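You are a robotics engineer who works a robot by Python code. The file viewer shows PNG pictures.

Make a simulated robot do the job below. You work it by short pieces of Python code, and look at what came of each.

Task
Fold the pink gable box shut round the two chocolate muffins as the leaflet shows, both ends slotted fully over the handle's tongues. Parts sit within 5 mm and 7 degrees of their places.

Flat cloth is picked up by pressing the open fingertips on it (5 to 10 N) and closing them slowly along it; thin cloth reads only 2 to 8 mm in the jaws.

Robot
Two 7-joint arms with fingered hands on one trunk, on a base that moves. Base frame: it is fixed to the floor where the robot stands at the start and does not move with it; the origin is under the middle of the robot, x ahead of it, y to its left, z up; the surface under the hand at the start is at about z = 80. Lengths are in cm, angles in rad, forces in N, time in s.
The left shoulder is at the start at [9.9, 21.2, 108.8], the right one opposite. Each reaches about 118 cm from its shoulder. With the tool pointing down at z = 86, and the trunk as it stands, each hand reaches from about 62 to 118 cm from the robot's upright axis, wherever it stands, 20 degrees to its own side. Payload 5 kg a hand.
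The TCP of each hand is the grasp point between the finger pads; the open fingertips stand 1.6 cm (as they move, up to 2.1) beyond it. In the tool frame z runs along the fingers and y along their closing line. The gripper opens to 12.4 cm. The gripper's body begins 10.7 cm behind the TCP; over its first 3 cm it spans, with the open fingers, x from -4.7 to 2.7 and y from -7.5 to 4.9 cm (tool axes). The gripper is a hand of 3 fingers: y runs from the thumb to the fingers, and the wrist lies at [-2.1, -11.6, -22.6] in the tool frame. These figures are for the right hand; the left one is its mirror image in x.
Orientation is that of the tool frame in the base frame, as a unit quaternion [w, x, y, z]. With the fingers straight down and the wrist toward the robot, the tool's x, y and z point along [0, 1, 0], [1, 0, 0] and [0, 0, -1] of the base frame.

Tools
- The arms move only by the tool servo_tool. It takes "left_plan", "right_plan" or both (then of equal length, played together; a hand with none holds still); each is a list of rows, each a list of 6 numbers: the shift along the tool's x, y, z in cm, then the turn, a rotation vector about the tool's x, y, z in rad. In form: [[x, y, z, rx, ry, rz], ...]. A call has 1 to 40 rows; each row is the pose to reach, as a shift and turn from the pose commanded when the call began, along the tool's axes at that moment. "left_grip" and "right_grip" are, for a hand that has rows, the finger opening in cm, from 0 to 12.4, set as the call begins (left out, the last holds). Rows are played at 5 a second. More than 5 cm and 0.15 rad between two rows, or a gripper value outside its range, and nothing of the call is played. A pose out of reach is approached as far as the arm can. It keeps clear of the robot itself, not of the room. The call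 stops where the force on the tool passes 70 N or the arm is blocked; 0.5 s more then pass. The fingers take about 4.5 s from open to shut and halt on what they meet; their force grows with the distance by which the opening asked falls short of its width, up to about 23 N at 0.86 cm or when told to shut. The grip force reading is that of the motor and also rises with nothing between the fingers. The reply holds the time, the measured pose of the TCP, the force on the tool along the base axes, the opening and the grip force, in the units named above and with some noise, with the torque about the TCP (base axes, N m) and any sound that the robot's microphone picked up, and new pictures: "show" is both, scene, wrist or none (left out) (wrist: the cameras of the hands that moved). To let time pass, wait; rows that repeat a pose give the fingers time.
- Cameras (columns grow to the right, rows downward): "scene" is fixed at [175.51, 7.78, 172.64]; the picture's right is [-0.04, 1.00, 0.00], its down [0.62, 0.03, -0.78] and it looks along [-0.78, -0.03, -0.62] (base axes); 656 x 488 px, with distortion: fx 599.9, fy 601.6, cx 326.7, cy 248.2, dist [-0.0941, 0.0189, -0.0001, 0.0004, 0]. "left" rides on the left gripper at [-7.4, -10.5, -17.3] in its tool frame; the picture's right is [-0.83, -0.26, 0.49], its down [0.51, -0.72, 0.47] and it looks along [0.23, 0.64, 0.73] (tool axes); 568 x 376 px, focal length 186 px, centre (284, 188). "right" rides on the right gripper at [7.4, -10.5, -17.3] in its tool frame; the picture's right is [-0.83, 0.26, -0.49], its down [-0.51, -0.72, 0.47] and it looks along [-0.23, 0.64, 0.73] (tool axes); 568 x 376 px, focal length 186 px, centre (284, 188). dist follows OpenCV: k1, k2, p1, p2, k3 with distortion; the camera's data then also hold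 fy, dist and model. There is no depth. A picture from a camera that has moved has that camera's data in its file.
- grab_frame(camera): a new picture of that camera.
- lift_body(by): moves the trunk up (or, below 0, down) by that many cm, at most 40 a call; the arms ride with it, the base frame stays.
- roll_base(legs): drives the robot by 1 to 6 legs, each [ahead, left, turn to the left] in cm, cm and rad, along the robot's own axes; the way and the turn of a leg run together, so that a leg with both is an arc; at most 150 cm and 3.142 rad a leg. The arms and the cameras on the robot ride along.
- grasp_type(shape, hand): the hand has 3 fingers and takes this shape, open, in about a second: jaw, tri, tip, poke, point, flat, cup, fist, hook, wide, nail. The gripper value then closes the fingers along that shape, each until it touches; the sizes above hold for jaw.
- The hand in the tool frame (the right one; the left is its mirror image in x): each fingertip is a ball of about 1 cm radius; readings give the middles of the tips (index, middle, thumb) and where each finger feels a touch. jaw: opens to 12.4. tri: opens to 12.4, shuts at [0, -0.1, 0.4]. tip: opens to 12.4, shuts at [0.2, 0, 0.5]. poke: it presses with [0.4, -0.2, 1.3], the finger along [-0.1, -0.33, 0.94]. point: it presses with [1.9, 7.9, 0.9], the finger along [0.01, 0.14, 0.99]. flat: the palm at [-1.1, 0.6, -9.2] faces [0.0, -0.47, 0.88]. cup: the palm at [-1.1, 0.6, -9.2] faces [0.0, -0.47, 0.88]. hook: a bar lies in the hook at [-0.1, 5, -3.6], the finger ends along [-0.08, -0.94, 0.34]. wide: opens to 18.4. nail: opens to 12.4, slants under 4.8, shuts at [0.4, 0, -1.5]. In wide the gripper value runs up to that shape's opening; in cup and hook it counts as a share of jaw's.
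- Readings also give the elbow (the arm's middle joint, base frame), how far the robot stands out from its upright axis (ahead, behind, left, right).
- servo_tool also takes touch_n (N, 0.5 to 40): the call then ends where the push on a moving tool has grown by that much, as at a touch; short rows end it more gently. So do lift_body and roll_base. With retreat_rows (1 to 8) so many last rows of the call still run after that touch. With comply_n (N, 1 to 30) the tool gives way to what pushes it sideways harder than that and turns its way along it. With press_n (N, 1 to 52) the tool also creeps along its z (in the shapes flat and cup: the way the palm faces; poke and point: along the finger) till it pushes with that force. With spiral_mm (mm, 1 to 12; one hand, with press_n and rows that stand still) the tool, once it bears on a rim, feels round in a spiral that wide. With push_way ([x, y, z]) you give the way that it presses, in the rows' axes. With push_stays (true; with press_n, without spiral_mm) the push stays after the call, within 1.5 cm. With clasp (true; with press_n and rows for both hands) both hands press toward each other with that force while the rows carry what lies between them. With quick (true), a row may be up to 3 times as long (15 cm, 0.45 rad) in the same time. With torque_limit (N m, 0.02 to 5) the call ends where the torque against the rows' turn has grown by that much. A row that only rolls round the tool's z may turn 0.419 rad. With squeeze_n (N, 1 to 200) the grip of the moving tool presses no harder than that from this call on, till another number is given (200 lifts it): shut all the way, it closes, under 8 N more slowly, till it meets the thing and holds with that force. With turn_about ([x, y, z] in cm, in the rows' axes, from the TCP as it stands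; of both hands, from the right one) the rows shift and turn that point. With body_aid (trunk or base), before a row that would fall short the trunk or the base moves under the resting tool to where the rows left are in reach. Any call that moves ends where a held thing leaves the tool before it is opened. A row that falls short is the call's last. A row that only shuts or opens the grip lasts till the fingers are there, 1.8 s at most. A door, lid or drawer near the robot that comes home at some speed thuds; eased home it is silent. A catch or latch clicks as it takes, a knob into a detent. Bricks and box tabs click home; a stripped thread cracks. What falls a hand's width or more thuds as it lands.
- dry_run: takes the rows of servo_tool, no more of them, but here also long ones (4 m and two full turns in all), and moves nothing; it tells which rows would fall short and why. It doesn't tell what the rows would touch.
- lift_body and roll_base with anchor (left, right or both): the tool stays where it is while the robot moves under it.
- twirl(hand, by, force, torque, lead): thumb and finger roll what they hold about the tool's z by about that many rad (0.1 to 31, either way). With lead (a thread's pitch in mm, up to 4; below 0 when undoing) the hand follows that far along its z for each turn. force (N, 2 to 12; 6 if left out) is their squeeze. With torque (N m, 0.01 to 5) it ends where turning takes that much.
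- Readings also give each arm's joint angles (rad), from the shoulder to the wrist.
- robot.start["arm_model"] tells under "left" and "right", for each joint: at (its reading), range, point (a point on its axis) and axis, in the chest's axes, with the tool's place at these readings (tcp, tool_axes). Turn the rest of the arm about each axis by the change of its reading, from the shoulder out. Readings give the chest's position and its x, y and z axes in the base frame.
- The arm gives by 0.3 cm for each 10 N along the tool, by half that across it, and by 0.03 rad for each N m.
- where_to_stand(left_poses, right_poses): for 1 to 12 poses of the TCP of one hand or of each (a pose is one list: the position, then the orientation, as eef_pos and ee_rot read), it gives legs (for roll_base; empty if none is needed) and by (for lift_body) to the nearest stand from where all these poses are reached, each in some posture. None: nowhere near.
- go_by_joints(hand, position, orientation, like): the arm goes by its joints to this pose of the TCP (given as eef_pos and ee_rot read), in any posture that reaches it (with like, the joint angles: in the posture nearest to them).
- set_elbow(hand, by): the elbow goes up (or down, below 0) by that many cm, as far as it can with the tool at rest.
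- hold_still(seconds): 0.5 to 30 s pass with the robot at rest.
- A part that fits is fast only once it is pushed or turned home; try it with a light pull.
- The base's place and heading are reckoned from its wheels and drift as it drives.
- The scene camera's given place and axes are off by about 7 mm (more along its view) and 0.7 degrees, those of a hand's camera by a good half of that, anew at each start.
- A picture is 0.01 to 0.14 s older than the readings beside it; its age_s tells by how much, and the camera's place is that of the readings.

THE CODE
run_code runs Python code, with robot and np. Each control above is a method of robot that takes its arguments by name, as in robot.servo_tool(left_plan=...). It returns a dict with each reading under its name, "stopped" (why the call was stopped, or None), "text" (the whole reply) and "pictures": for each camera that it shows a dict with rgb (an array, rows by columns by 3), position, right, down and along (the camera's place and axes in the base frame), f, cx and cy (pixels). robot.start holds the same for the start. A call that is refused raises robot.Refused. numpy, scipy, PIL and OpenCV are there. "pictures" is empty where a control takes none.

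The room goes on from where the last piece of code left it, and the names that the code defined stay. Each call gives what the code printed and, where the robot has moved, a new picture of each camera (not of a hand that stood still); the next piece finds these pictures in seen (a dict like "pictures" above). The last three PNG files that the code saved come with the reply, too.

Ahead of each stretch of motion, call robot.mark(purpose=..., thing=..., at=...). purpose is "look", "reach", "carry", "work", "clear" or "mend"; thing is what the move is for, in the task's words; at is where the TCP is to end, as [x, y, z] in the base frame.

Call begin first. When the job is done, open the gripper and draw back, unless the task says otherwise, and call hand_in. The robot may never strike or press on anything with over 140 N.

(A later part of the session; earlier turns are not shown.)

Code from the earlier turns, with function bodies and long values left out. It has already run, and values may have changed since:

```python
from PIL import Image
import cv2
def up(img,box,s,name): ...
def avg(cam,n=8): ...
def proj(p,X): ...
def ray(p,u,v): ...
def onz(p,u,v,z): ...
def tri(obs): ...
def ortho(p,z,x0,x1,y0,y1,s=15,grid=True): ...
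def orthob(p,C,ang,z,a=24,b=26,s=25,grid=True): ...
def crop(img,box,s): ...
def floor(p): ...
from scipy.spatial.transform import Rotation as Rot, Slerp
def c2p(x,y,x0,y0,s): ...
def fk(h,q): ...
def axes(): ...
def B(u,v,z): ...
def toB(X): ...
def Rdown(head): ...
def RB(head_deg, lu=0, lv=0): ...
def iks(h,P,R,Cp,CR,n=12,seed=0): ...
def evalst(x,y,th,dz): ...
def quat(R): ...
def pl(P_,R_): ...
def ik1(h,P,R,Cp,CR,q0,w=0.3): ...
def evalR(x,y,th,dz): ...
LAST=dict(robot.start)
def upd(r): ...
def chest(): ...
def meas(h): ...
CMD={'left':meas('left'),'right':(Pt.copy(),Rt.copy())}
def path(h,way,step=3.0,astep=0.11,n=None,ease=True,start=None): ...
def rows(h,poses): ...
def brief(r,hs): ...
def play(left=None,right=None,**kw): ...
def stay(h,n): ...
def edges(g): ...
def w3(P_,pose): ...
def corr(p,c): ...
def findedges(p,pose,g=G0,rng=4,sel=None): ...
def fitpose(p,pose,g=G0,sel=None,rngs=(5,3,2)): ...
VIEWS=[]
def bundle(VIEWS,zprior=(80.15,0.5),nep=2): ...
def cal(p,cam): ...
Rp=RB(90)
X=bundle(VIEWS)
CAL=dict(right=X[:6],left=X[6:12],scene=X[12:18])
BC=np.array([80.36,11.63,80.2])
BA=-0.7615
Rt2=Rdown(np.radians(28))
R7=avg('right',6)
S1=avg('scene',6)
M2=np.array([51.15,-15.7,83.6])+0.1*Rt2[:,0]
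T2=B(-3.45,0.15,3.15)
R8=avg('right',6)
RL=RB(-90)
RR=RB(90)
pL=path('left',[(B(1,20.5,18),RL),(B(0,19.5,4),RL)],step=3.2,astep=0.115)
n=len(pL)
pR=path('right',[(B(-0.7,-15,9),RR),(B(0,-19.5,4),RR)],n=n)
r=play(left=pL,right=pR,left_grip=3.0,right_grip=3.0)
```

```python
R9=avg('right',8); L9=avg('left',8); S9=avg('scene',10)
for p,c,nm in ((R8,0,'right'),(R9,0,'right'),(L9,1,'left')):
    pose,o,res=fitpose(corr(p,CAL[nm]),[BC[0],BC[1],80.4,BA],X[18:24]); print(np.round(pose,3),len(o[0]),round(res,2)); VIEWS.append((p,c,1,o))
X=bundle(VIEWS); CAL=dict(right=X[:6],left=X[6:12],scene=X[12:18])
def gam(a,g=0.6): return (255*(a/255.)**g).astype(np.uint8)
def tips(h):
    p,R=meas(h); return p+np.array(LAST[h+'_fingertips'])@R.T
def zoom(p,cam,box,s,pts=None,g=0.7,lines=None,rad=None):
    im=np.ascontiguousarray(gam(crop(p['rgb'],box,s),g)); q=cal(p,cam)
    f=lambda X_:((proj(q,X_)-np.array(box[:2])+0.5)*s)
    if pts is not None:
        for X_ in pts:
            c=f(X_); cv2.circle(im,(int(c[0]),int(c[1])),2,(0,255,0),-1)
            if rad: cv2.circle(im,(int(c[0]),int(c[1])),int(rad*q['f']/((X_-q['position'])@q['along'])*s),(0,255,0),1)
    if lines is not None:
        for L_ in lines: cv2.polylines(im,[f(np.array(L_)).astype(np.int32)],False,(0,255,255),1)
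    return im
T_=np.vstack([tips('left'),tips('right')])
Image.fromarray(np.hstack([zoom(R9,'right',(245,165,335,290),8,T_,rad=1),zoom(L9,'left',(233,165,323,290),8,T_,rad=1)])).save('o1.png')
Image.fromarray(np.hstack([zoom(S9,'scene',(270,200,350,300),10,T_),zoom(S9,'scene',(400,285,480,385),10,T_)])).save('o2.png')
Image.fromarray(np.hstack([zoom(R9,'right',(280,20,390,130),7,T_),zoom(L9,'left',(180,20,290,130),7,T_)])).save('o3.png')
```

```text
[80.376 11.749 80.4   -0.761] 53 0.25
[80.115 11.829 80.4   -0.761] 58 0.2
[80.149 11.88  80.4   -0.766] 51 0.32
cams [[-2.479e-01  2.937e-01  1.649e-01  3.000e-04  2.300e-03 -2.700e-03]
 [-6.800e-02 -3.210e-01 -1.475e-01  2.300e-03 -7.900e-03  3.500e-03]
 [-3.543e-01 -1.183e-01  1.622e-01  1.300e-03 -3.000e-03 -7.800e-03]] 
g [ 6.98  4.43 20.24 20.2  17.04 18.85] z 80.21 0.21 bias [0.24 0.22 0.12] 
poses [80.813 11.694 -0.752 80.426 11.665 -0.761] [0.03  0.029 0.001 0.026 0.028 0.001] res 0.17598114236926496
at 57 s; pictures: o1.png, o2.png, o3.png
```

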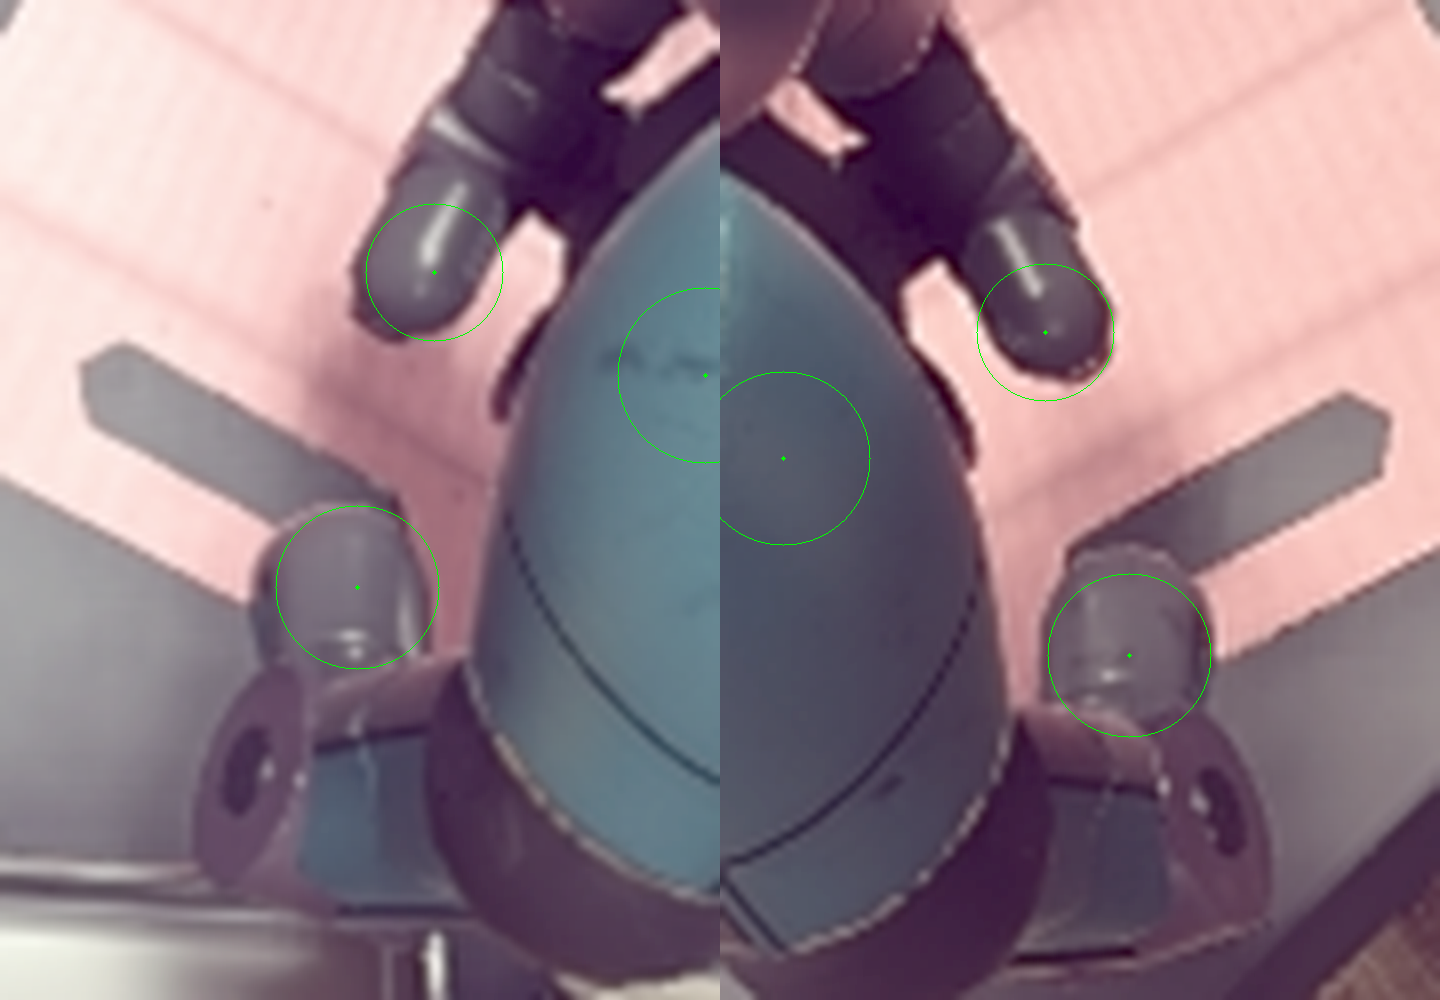

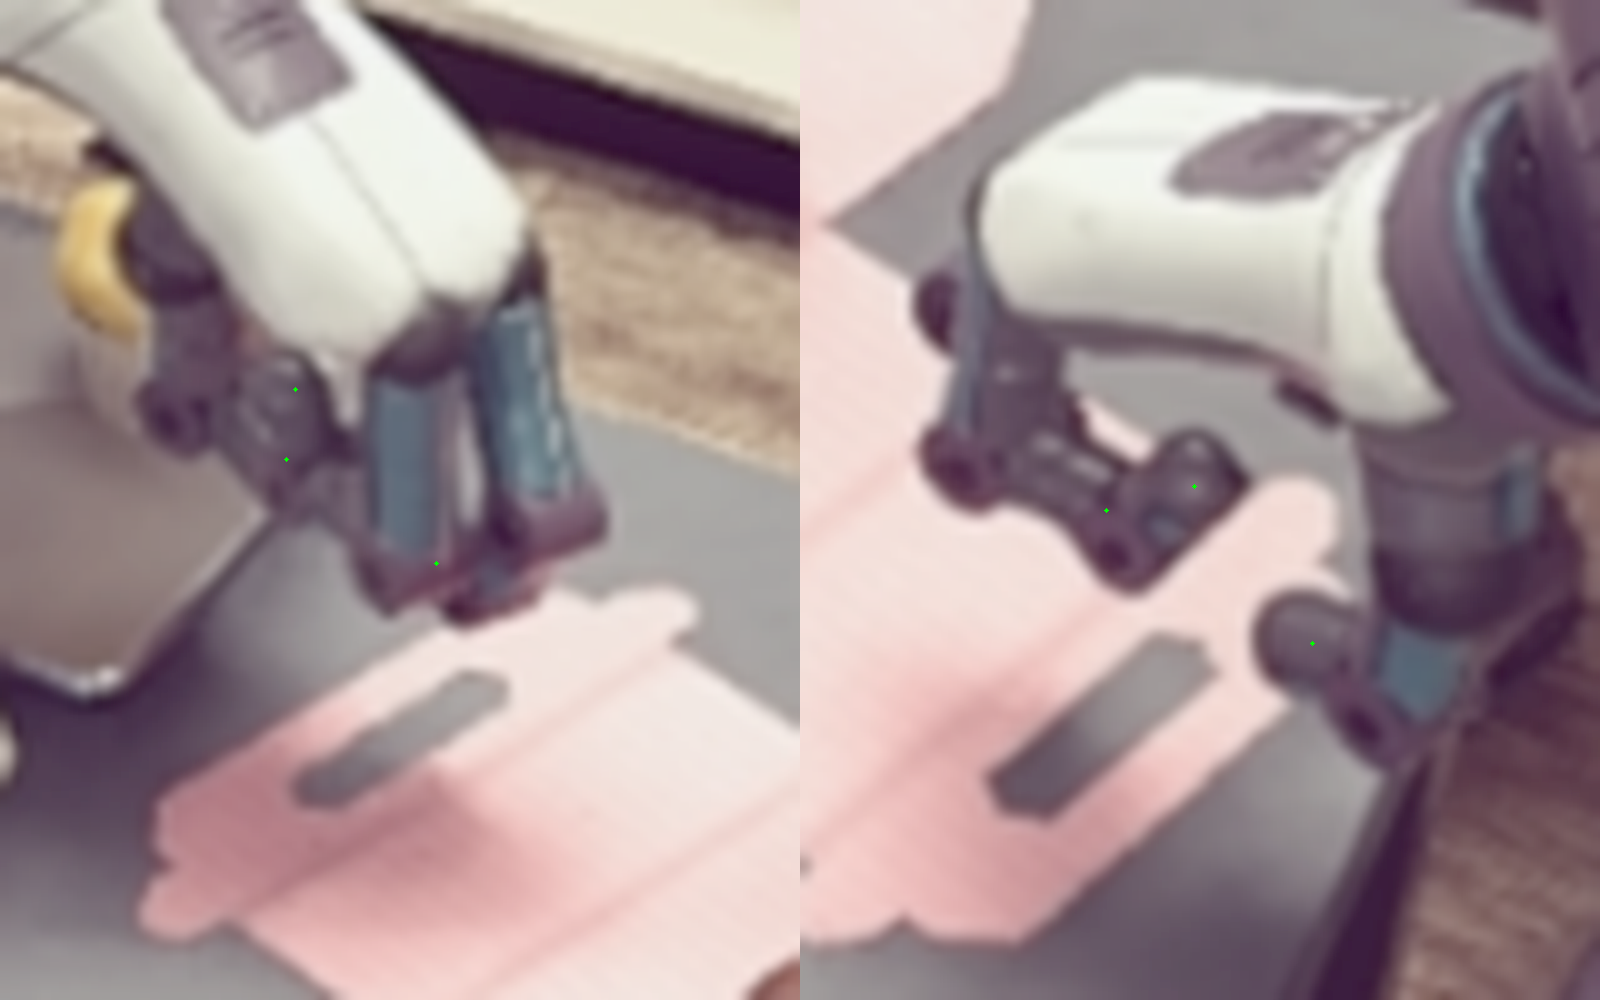

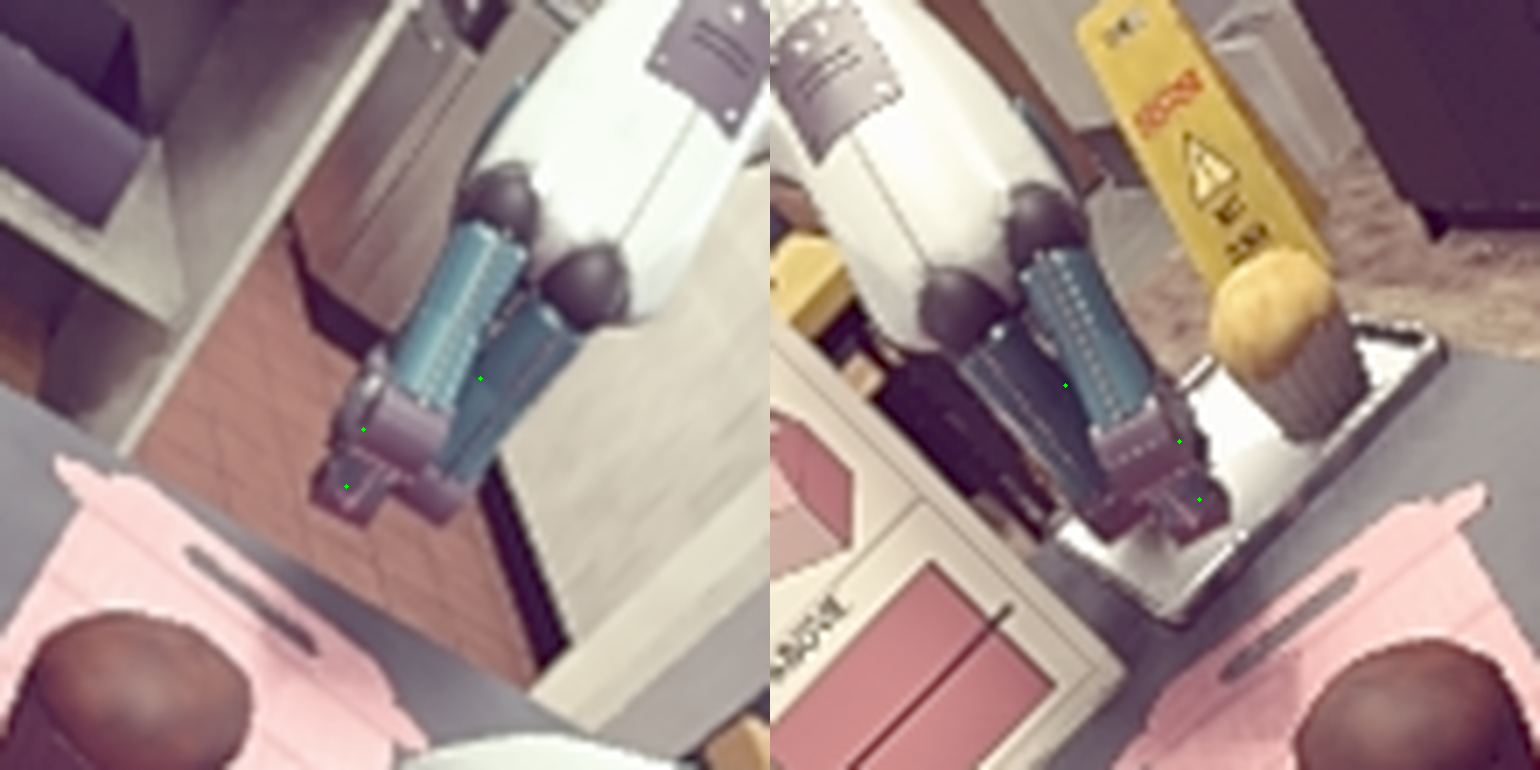

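```python
def onplane(p,u,v,P0,n):
    d=ray(p,u,v); return p['position']+d*((P0-p['position'])@n)/(d@n)
for h,pic,x0,pts,xx in (('right',R9,245,[(420,275),(375,328),(340,585),(335,500)],0.36),('left',L9,233,[(1052-720,320),(1095-720,368),(1128-720,635),(1130-720,543)],-0.38)):
    p,R=meas(h)
    for q in pts: print(h,np.round(R.T@(onplane(cal(pic,h),*c2p(*q,x0,165,8),p+R[:,0]*xx,R[:,0])-p),2))
p,R=meas('right'); Q,e=tri([(cal(R9,'right'),*c2p(375,328,245,165,8)),(cal(L9,'left'),*c2p(1207-770,533,180,20,7))]); print(R.T@(Q-p),e)
p,R=meas('left'); Q,e=tri([(cal(L9,'left'),*c2p(375,368,233,165,8)),(cal(R9,'right'),*c2p(338,512,280,20,7))]); print(R.T@(Q-p),e)
BC=np.array([80.4,11.68,80.1]); BA=-0.761
a=orthob(cal(R9,'right'),B(0,-18,0),BA,80.25,10,8,45); b=orthob(cal(L9,'left'),B(0,18,0),BA,80.25,10,8,45)
Image.fromarray(np.hstack([b,a])).save('o1.png')
Image.fromarray(np.hstack([zoom(R9,'right',(270,180,315,255),16,g=0.5),zoom(L9,'left',(255,185,300,260),16,g=0.45)])).save('o2.png')
```

```text
right [ 0.36  2.68 -1.07]
right [ 0.36  2.22 -0.02]
right [ 0.36 -2.49 -1.3 ]
right [ 0.36 -0.93 -0.4 ]
left [-0.38  2.95 -1.09]
left [-0.38  2.56 -0.04]
left [-0.38 -2.3  -1.59]
left [-0.38 -0.7  -0.7 ]
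[ 0.10023105  2.14864623 -0.2419397 ] [array([2.6, 0.8]), array([ 1.3, -0.3])]
[-0.26347062  2.31020692 -0.50256563] [array([-2.3,  0.7]), array([-1.2, -0.3])]
at 57 s; pictures: o1.png, o2.png
```

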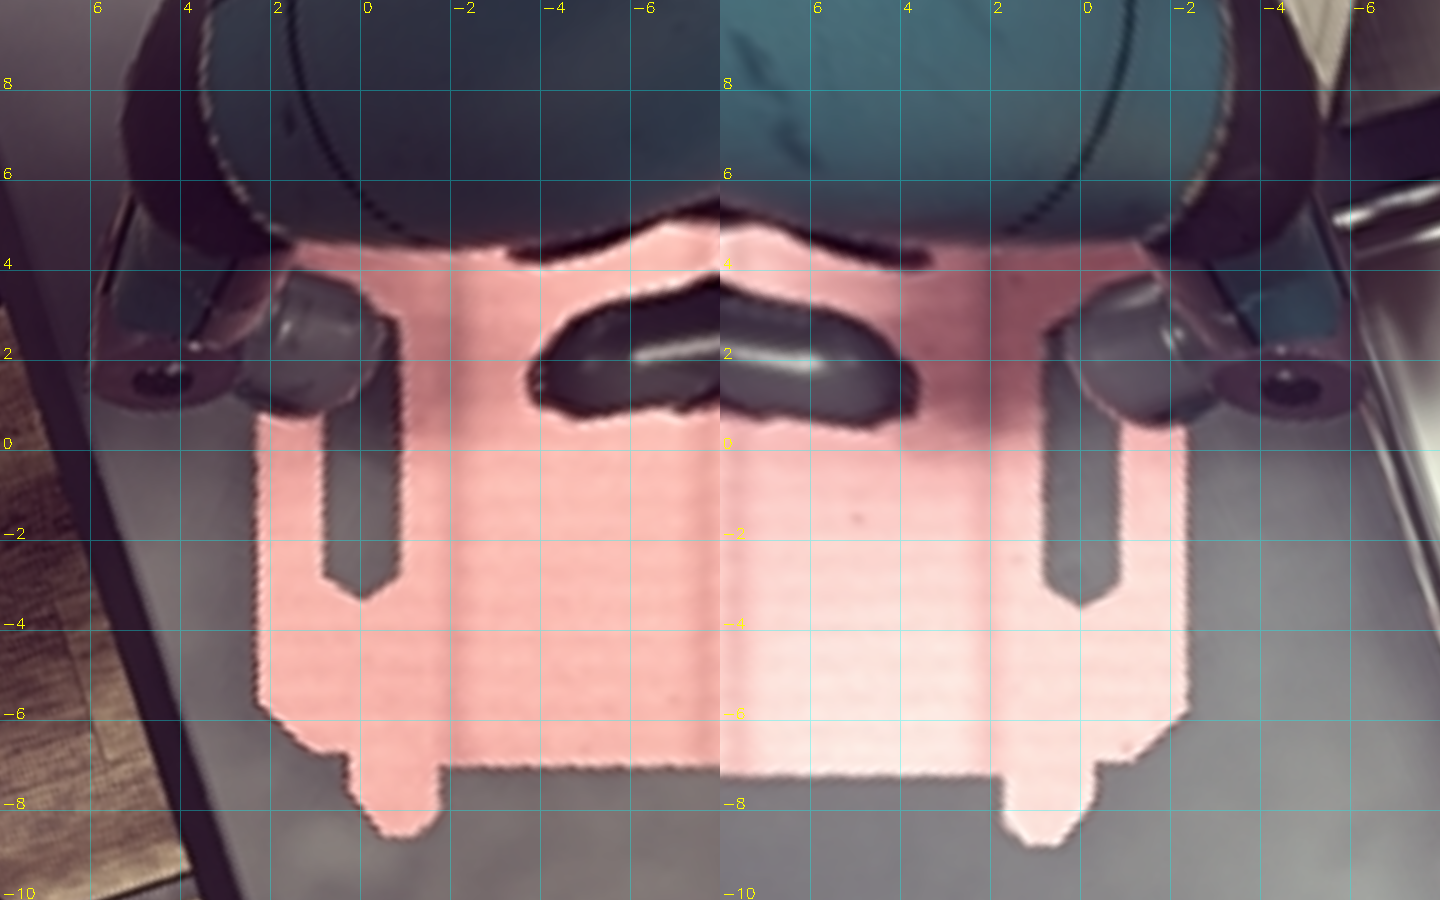

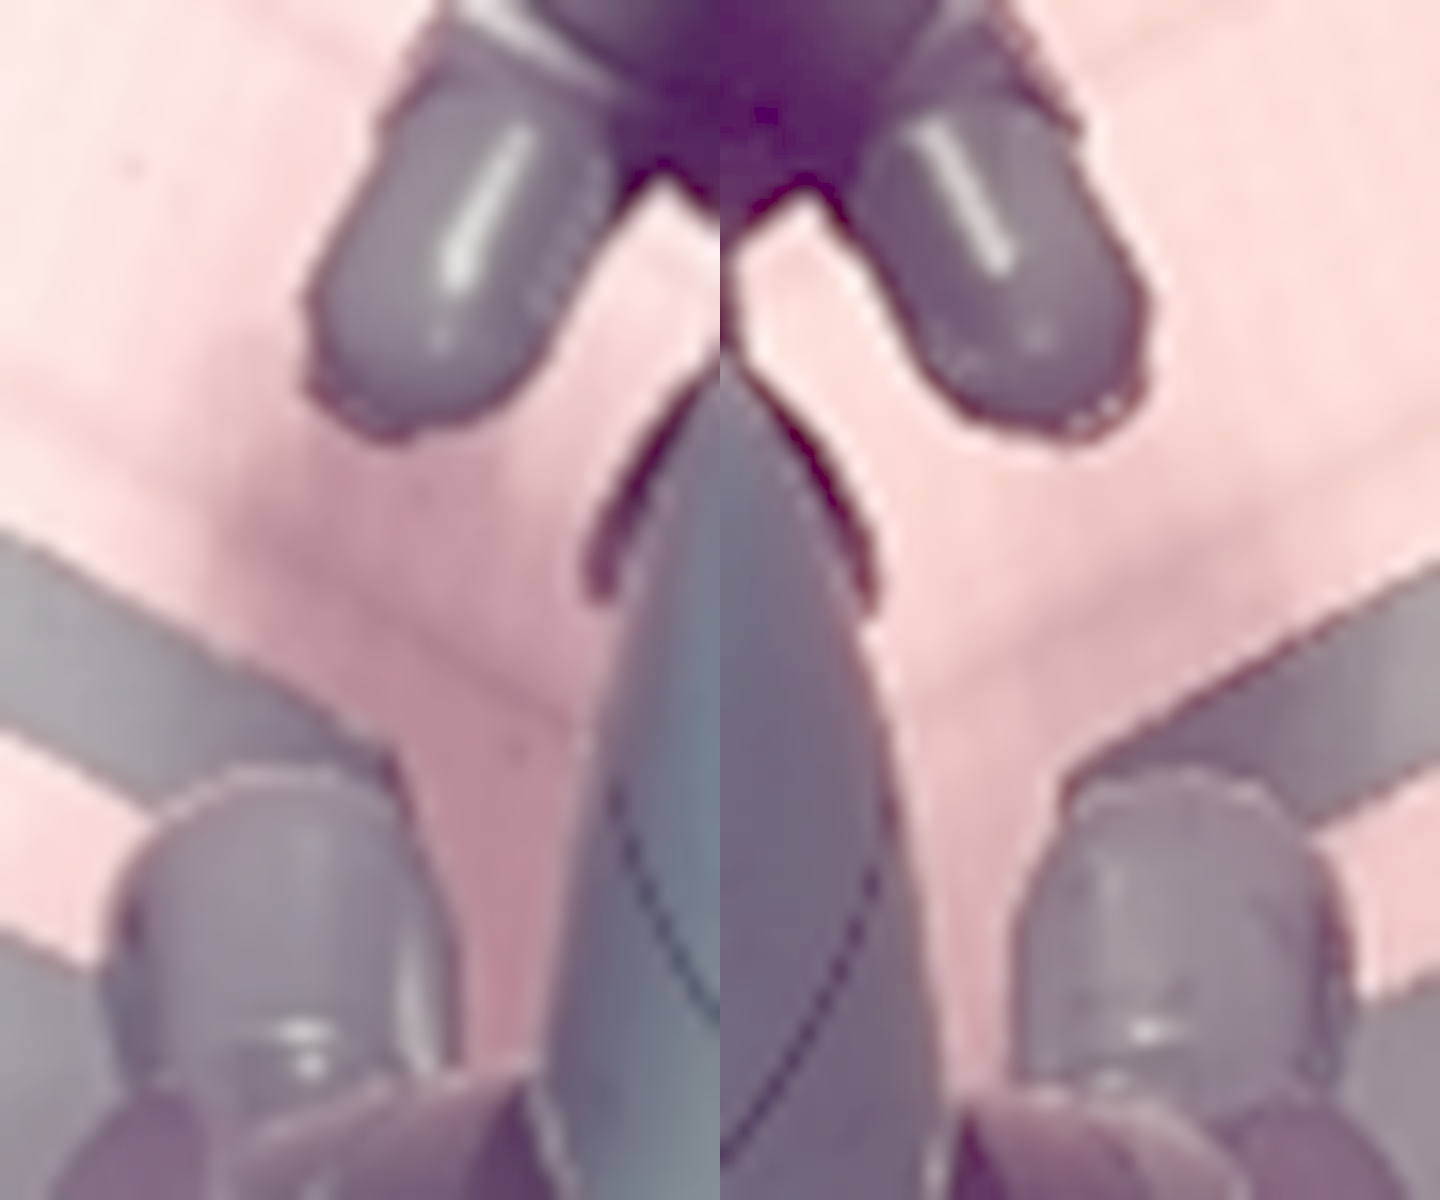

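```python
pL=path('left',[(B(-0.9,19.65,1.5),RL),(B(-0.9,19.65,0.3),RL)],n=6)
pR=path('right',[(B(-0.9,-19.7,1.5),RR),(B(-0.9,-19.7,0.3),RR)],n=6)
r=play(left=pL,right=pR,left_grip=2.0,right_grip=2.0,touch_n=4)
if not r['stopped']:
    r=play(left=stay('left',5),right=stay('right',5),press_n=3)
def look(n=5):
    global Ri,Li,Si
    Ri=avg('right',n);Li=avg('left',n);Si=avg('scene',n)
def tipzoom(name='o1.png'):
    Image.fromarray(np.hstack([zoom(Li,'left',(243,165,353,290),7),zoom(Ri,'right',(215,165,325,290),7)])).save(name)
look(); tipzoom()
```

```text
t 58.7 stopped None
  left B [-0.86 19.66  0.22] pos [93.34 26.51 80.32] err [ 0.04 -0.02 -0.08] 0.004 F [0.4, 0.0, 0.2] gap 2.0 gf 0.1 [[-0.52, 2.01, -1.42], [1.35, -0.35, -5.62], [-0.29, -2.1, -1.67]]
  right B [ -0.89 -19.79   0.23] pos [66.11 -2.04 80.33] err [-0.05 -0.07 -0.07] 0.003 F [-0.6, -0.7, -0.2] gap 2.06 gf 0.1 [[0.47, 2.05, -1.46], [-1.25, -0.4, -5.76], [0.36, -2.06, -1.76]]
  > left joints allow a turn about the tool's z of: [2.269, -3.665]
  > right joints allow a turn about the tool's z of: [3.491, -2.443]
t 60.1 stopped None
  left B [-0.94 19.69 -0.36] pos [93.3  26.59 79.74] err [ 0.    0.06 -0.66] 0.004 F [0.7, 0.5, -0.2] gap 2.0 gf 0.1 [[-0.52, 2.01, -1.42], [1.35, -0.35, -5.62], [-0.29, -2.1, -1.67]]
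  right B [ -0.93 -19.7   -0.13] pos [66.14 -1.94 79.97] err [-0.02  0.03 -0.43] 0.002 F [0.0, 0.3, 3.4] gap 2.06 gf 0.1 [[0.47, 2.05, -1.46], [-1.25, -0.4, -5.76], [0.36, -2.06, -1.76]]
  > right_touch: [-, -, [-0.23, -5.03, -1.32]]
  > left joints allow a turn about the tool's z of: [2.269, -3.665]
  > right joints allow a turn about the tool's z of: [3.491, -2.443]
at 60 s; pictures: scene, right, left, o1.png
```

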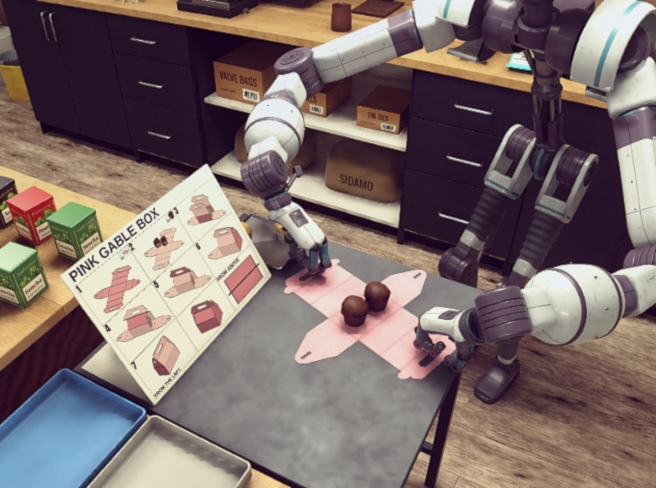

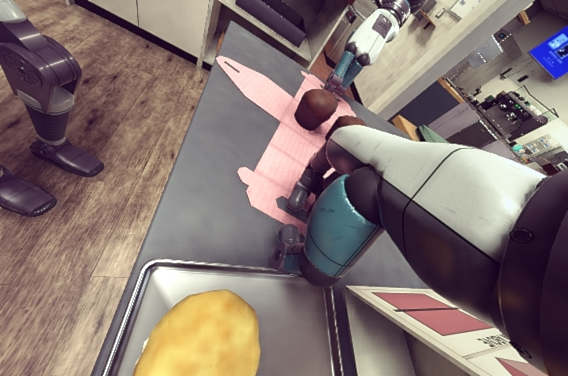

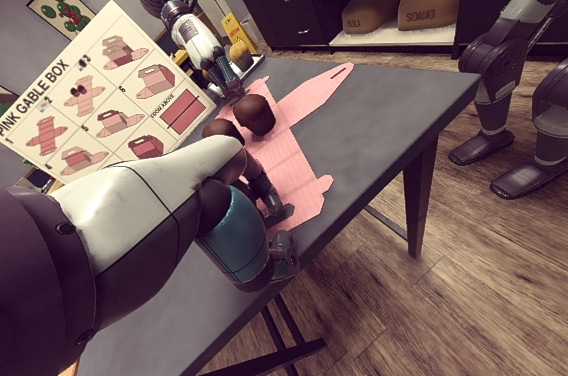

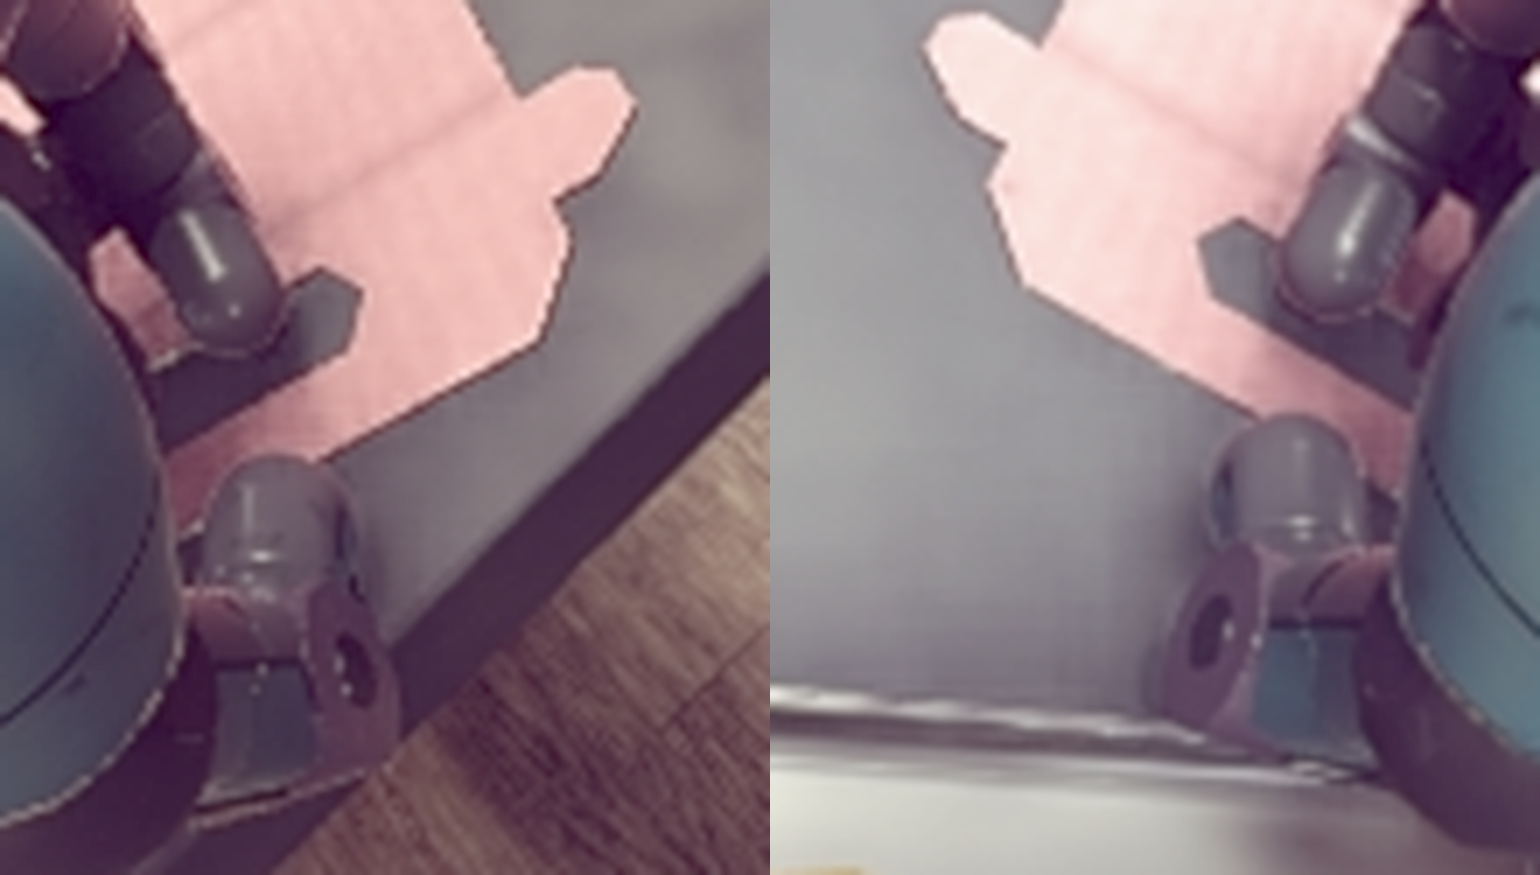

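```python
r=play(left=stay('left',5),press_n=3)
print(r['left_moment'],r.get('left_mean force'),r.get('right_mean force'),r.get('right_touch'))
look(); tipzoom()
```

```text
t 61.4 stopped None
  left B [-1.08 19.62 -0.41] pos [93.15 26.63 79.69] err [-0.15  0.04 -0.05] 0.003 F [-0.1, -0.1, 2.9] gap 2.0 gf 0.0 [[-0.52, 2.01, -1.42], [1.35, -0.5, -5.74], [-0.29, -2.1, -1.67]]
  > left_touch: [[-0.86, 2.34, -0.55], -, -]
  > right_touch: [-, -, [-0.19, -5.15, -1.35]]
  > left joints allow a turn about the tool's z of: [2.269, -3.665]
[-0.06, 0.05, 0.01] [-0.53, -0.24, 2.56] [0.29, 0.21, 3.0] [None, None, [-0.19, -5.15, -1.35]]
at 61 s; pictures: scene, o1.png
```

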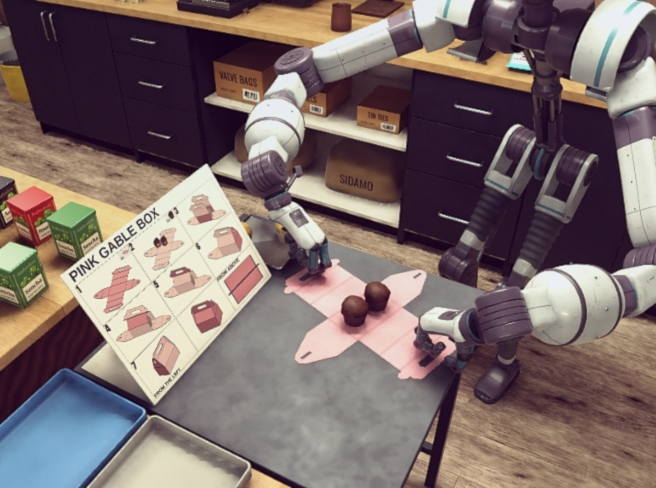

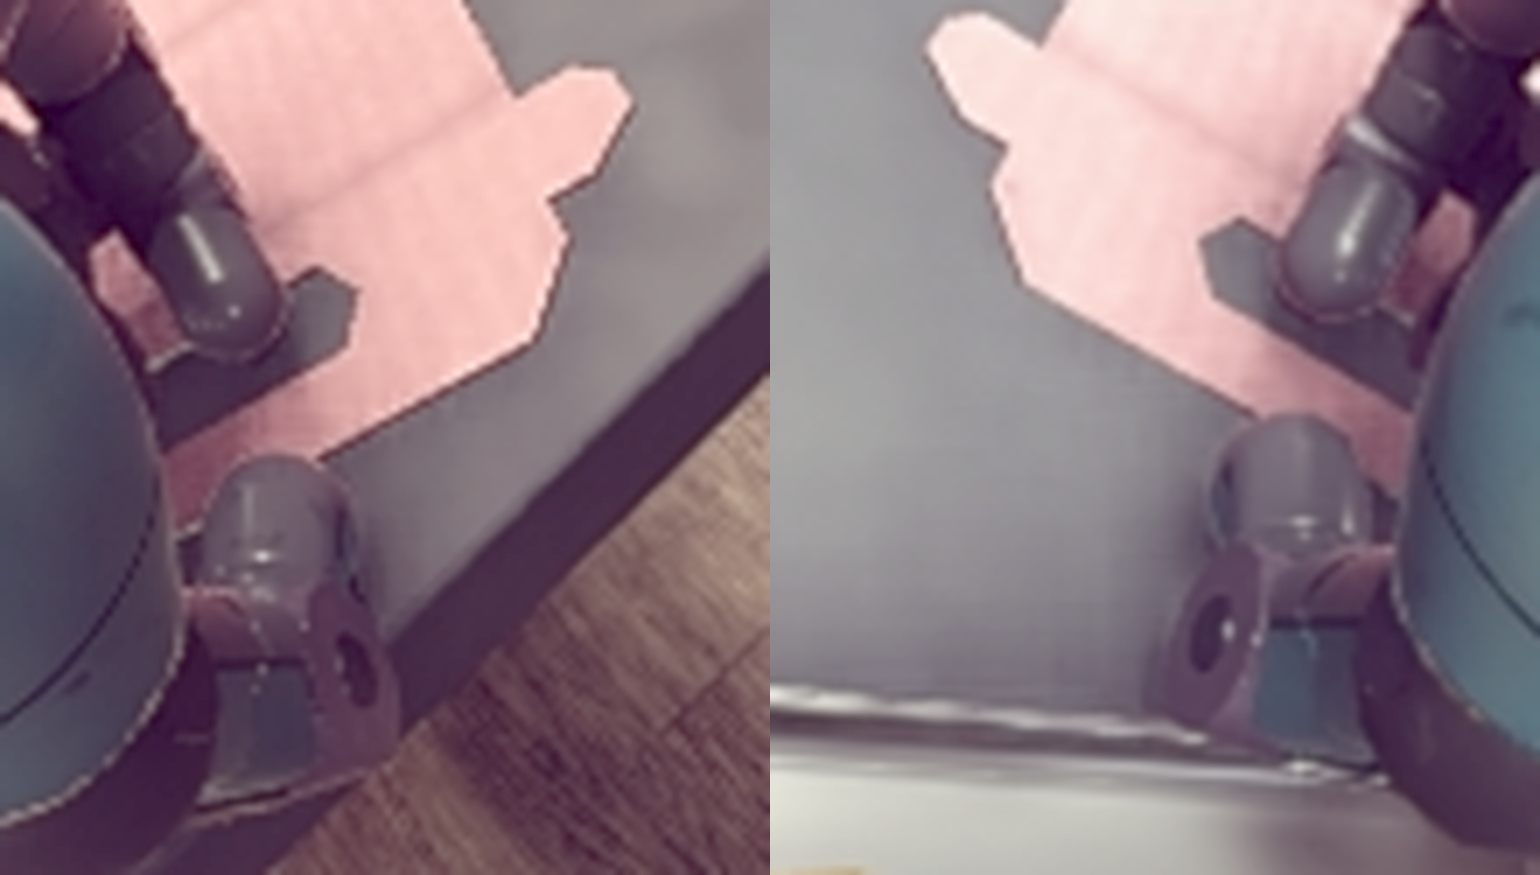

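```python
RL=RB(-90,0,3.2); RR=RB(90,0,-3.2)
pL=path('left',[(B(-1.1,19.55,-0.42),RL)],n=3)
pR=[(B(-1.1,-19.55,0.0),RB(90)),(B(-1.55,-19.25,0.0),RB(90,0,-1)),(B(-1.55,-19.2,-0.3),RR)]
r=play(left=pL,right=pR)
r=play(left=stay('left',6),right=stay('right',6),press_n=3)
print(r['left_moment'],r['right_moment'])
look(); tipzoom()
```

```text
t 62.4 stopped None
  left B [-0.87 19.64 -0.6 ] pos [93.31 26.5  79.5 ] err [ 0.22 -0.1  -0.18] 0.008 F [-0.3, 0.3, 1.5] gap 1.92 gf 0.0 [[-0.52, 2.01, -1.42], [1.31, -0.38, -5.71], [-0.29, -2.1, -1.67]]
  right B [ -1.48 -19.25  -0.43] pos [66.05 -1.24 79.67] err [ 0.01 -0.09 -0.13] 0.002 F [0.3, 0.8, 0.2] gap 2.05 gf 0.0 [[0.47, 2.05, -1.46], [-1.25, -0.4, -5.76], [0.26, -2.13, -1.67]]
  > left_touch: [-, -, [-0.22, -2.12, -0.53]]
  > left joints allow a turn about the tool's z of: [2.094, -3.665]
  > right joints allow a turn about the tool's z of: [3.491, -2.443]
t 63.8 stopped None
  left B [-0.91 19.74 -0.68] pos [93.35 26.6  79.42] err [ 0.26  0.   -0.26] 0.008 F [1.1, -0.8, 1.0] gap 2.07 gf 0.0 [[-0.5, 2.03, -1.55], [1.31, -0.38, -5.71], [-0.36, -2.12, -1.72]]
  right B [ -1.51 -19.25  -0.61] pos [66.03 -1.22 79.49] err [-0.01 -0.07 -0.31] 0.003 F [0.4, 0.4, 4.5] gap 2.02 gf 0.1 [[0.47, 2.05, -1.46], [-1.25, -0.4, -5.76], [0.27, -2.04, -1.75]]
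  > left_touch: [-, -, [-0.35, -2.05, -0.62]]
  > right_touch: [[0.81, 2.25, -0.51], -, [-0.5, -5.73, -2.04]]
  > left joints allow a turn about the tool's z of: [2.094, -3.665]
  > right joints allow a turn about the tool's z of: [3.491, -2.269]
[0.03, 0.02, -0.01] [0.04, 0.0, -0.02]
at 64 s; pictures: scene, right, o1.png
```

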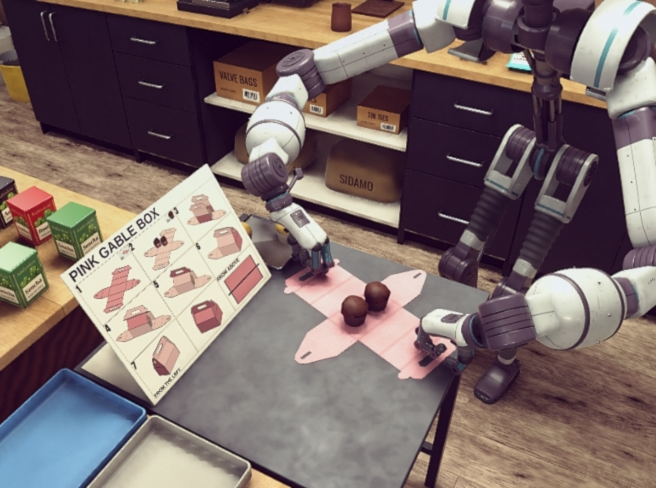

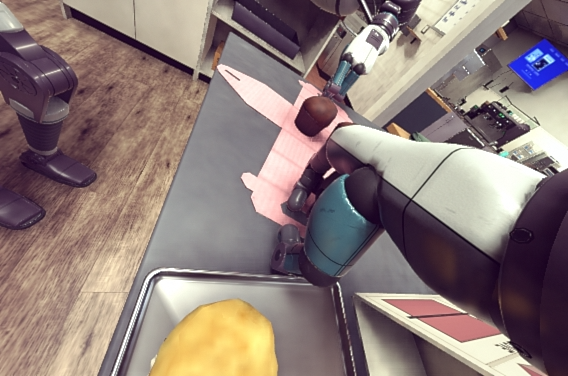

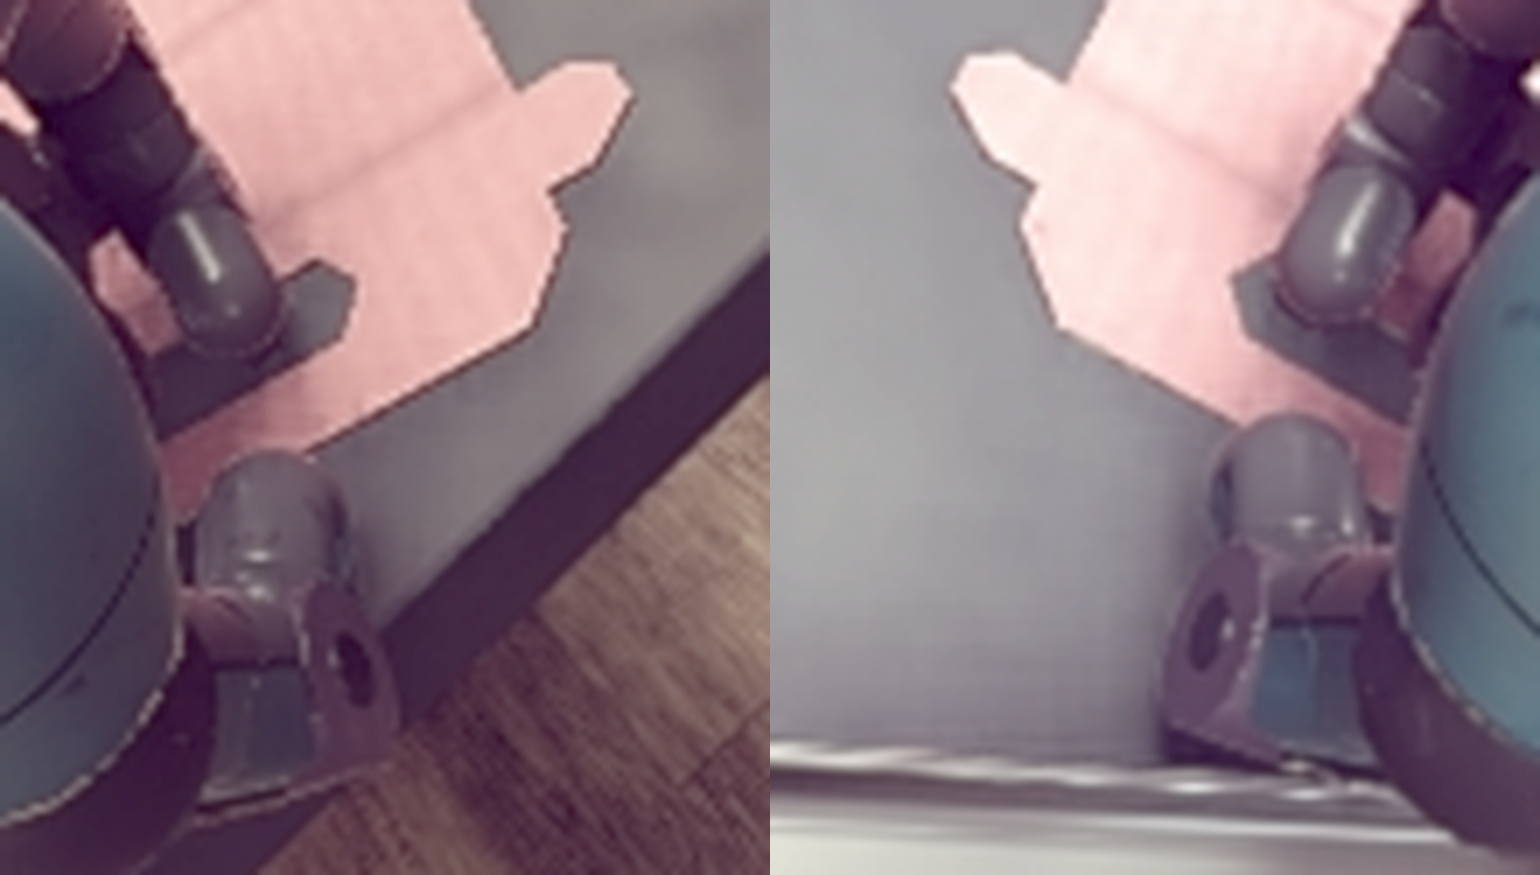

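```python
RL=RB(-90,0,2.5); RR=RB(90,0,-2.5)
pL=path('left',[(CMD['left'][0]-0.1*axes()[1],RL)],n=7,ease=False)
pR=path('right',[(CMD['right'][0]-0.3*axes()[1],RR)],n=7,ease=False)
r=play(left=pL,right=pR,press_n=3,left_grip=0,right_grip=0,squeeze_n=5)
look(); tipzoom()
```

```text
t 65.7 stopped None
  left B [-0.9  19.54 -0.63] pos [93.22 26.45 79.47] err [-0.06 -0.08  0.05] 0.009 F [0.3, -0.9, 2.3] gap 0.79 gf 4.7 [[-0.62, 1.27, -1.48], [1.32, -0.46, -6.77], [-0.33, -1.66, -1.78]]
  right B [ -1.53 -19.38  -0.64] pos [65.93 -1.3  79.46] err [ 0.11  0.14 -0.03] 0.004 F [2.4, 1.1, 3.0] gap 0.89 gf 5.7 [[0.62, 1.28, -1.57], [-1.32, -0.38, -6.79], [0.32, -1.59, -1.73]]
  > left_touch: [[-0.16, 0.66, -0.68], -, [0.11, -0.93, -0.57]]
  > right_touch: [[0.31, 0.61, -0.64], -, [-0.22, -0.82, -0.66]]
  > left joints allow a turn about the tool's z of: [2.269, -3.665]
  > right joints allow a turn about the tool's z of: [3.491, -2.443]
at 66 s; pictures: scene, right, left, o1.png
```

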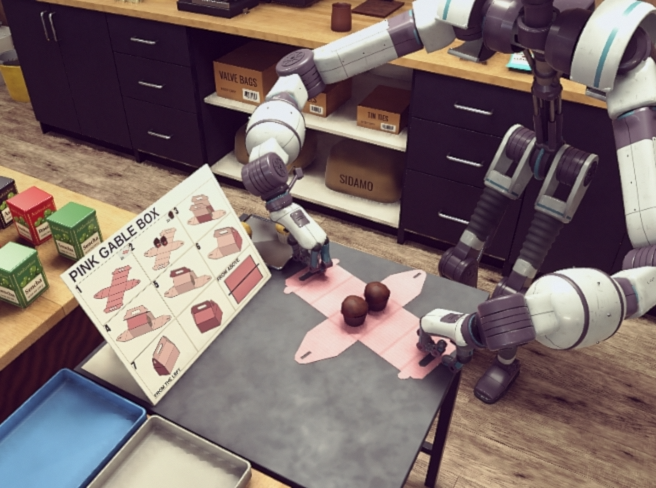

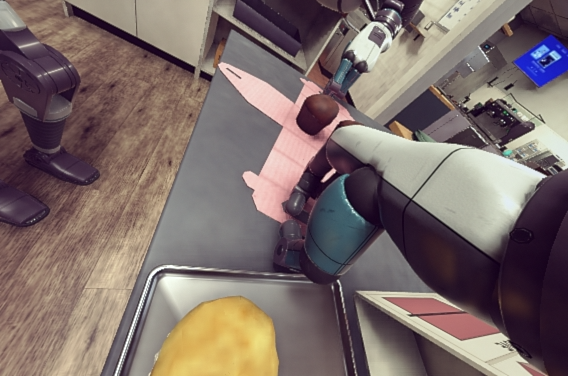

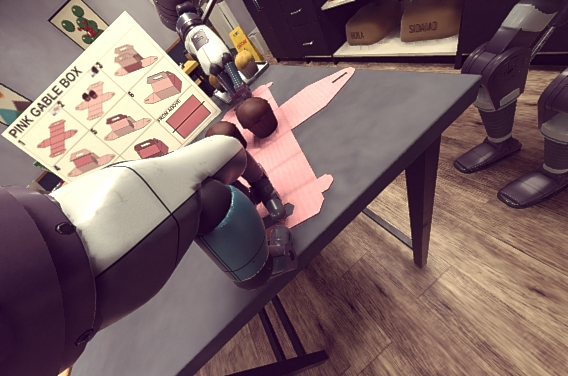

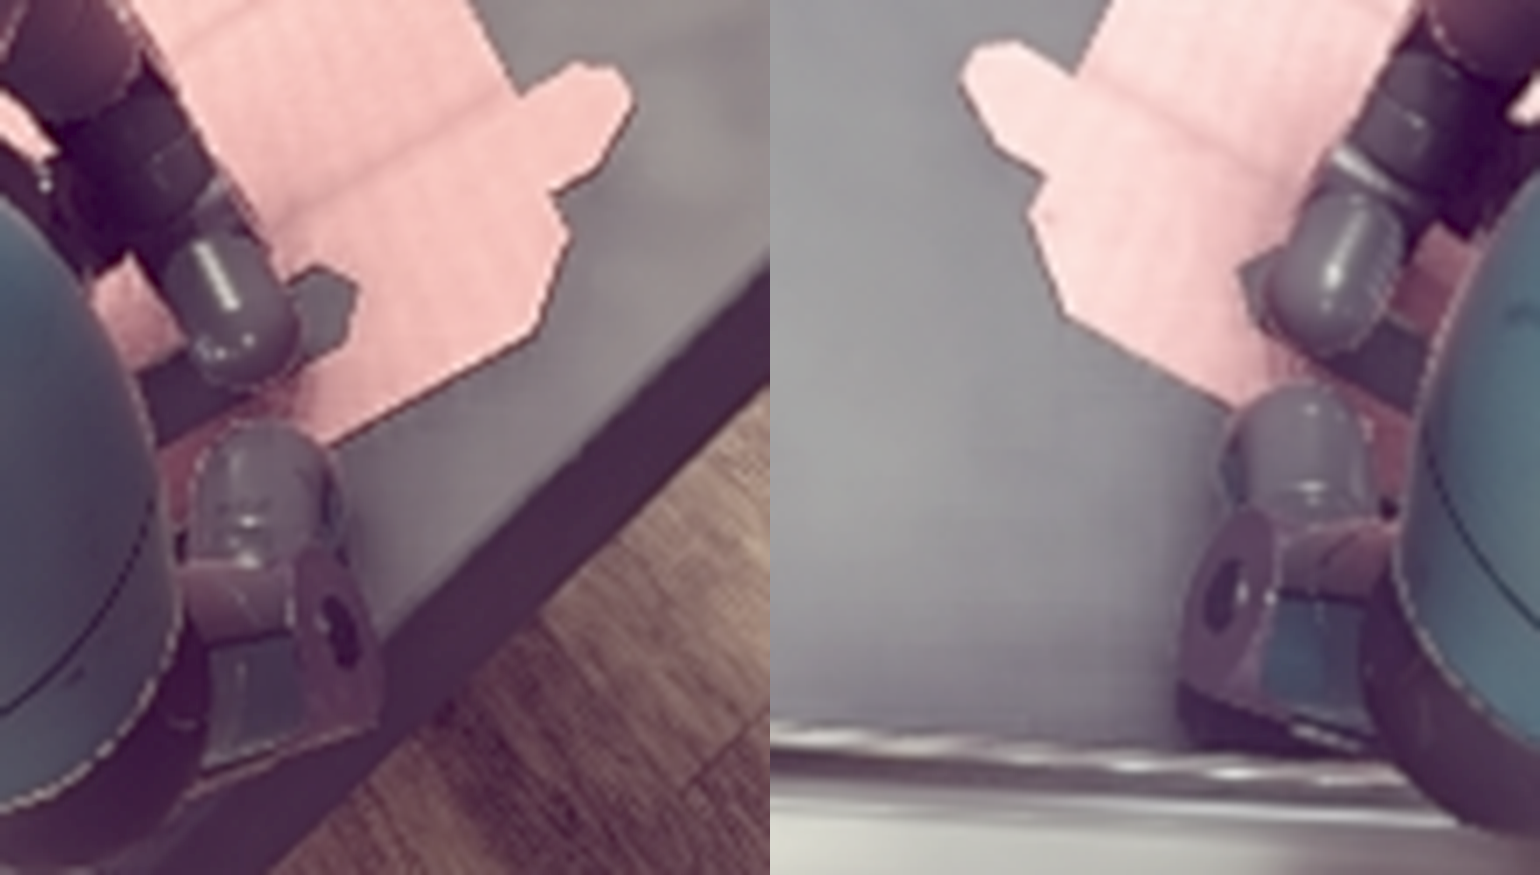

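```python
BC=np.array([80.4,11.68,79.93])
W0,LW,LRf=4.33,6.0,5.45
def crease(t1,t2):
    t1,t2=np.radians([t1,t2]); return W0+LW*np.cos(t1)+LRf*np.cos(t2), 0.1+LW*np.sin(t1)+LRf*np.sin(t2)
G={h:(meas(h)[0]+[0,0,0.03],meas(h)[1]) for h in('left','right')}
SG={'left':1,'right':-1}
def sidepose(h,t1,t2,t3):
    s=SG[h]; U,V=axes(); v,z=crease(t1,t2); v0,z0=crease(0,0)
    Rr=Rot.from_rotvec(s*U*np.radians(t3)).as_matrix()
    return B(0,s*v,z)+Rr@(G[h][0]-B(0,s*v0,z0)),Rr@G[h][1]
robot.mark(purpose='work',thing='sides of the pink gable box',at=sidepose('right',85,85,15)[0].tolist())
A=[1,2.5,5,8,11,14,17,19,20]
r=play(left=[sidepose('left',a,a,a) for a in A],right=[sidepose('right',a,a,a) for a in A])
def scenezoom(name='o2.png',lines=None,pts=None):
    Image.fromarray(zoom(Si,'scene',(260,190,490,400),5.5,lines=lines,pts=pts,g=0.85)).save(name)
look(); tipzoom(); scenezoom()
```

```text
t 68.1 stopped stopped in row 9 (right hand): the held thing left the tool; the commanded pose is now the measured one
  left B [-0.95 18.76  4.78] pos [92.65 25.92 84.71] err [-0.06  0.   -0.02] 0.007 F [0.2, 0.2, -0.5] gap 0.72 gf 5.2 [[-0.62, 1.27, -1.48], [1.28, -0.46, -6.8], [-0.33, -1.66, -1.78]]
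  right B [ -1.37 -18.94   4.67] pos [66.34 -1.09 84.6 ] err [-0.09 -0.31 -0.07] 0.007 F [-1.1, -1.0, -0.5] gap 0.03 gf 0.1 [[0.64, 0.81, -1.5], [-1.29, -0.41, -6.46], [0.36, -1.14, -1.74]]
  > left_touch: [[0.01, 0.58, -0.62], -, [0.33, -0.77, -0.67]]
  > left joints allow a turn about the tool's z of: [2.443, -3.665]
  > right joints allow a turn about the tool's z of: [2.094, -2.618]
  > stopped in row 9 (right hand): the held thing left the tool; the commanded pose is now the measured one
at 68 s; pictures: scene, right, left, o1.png, o2.png
```

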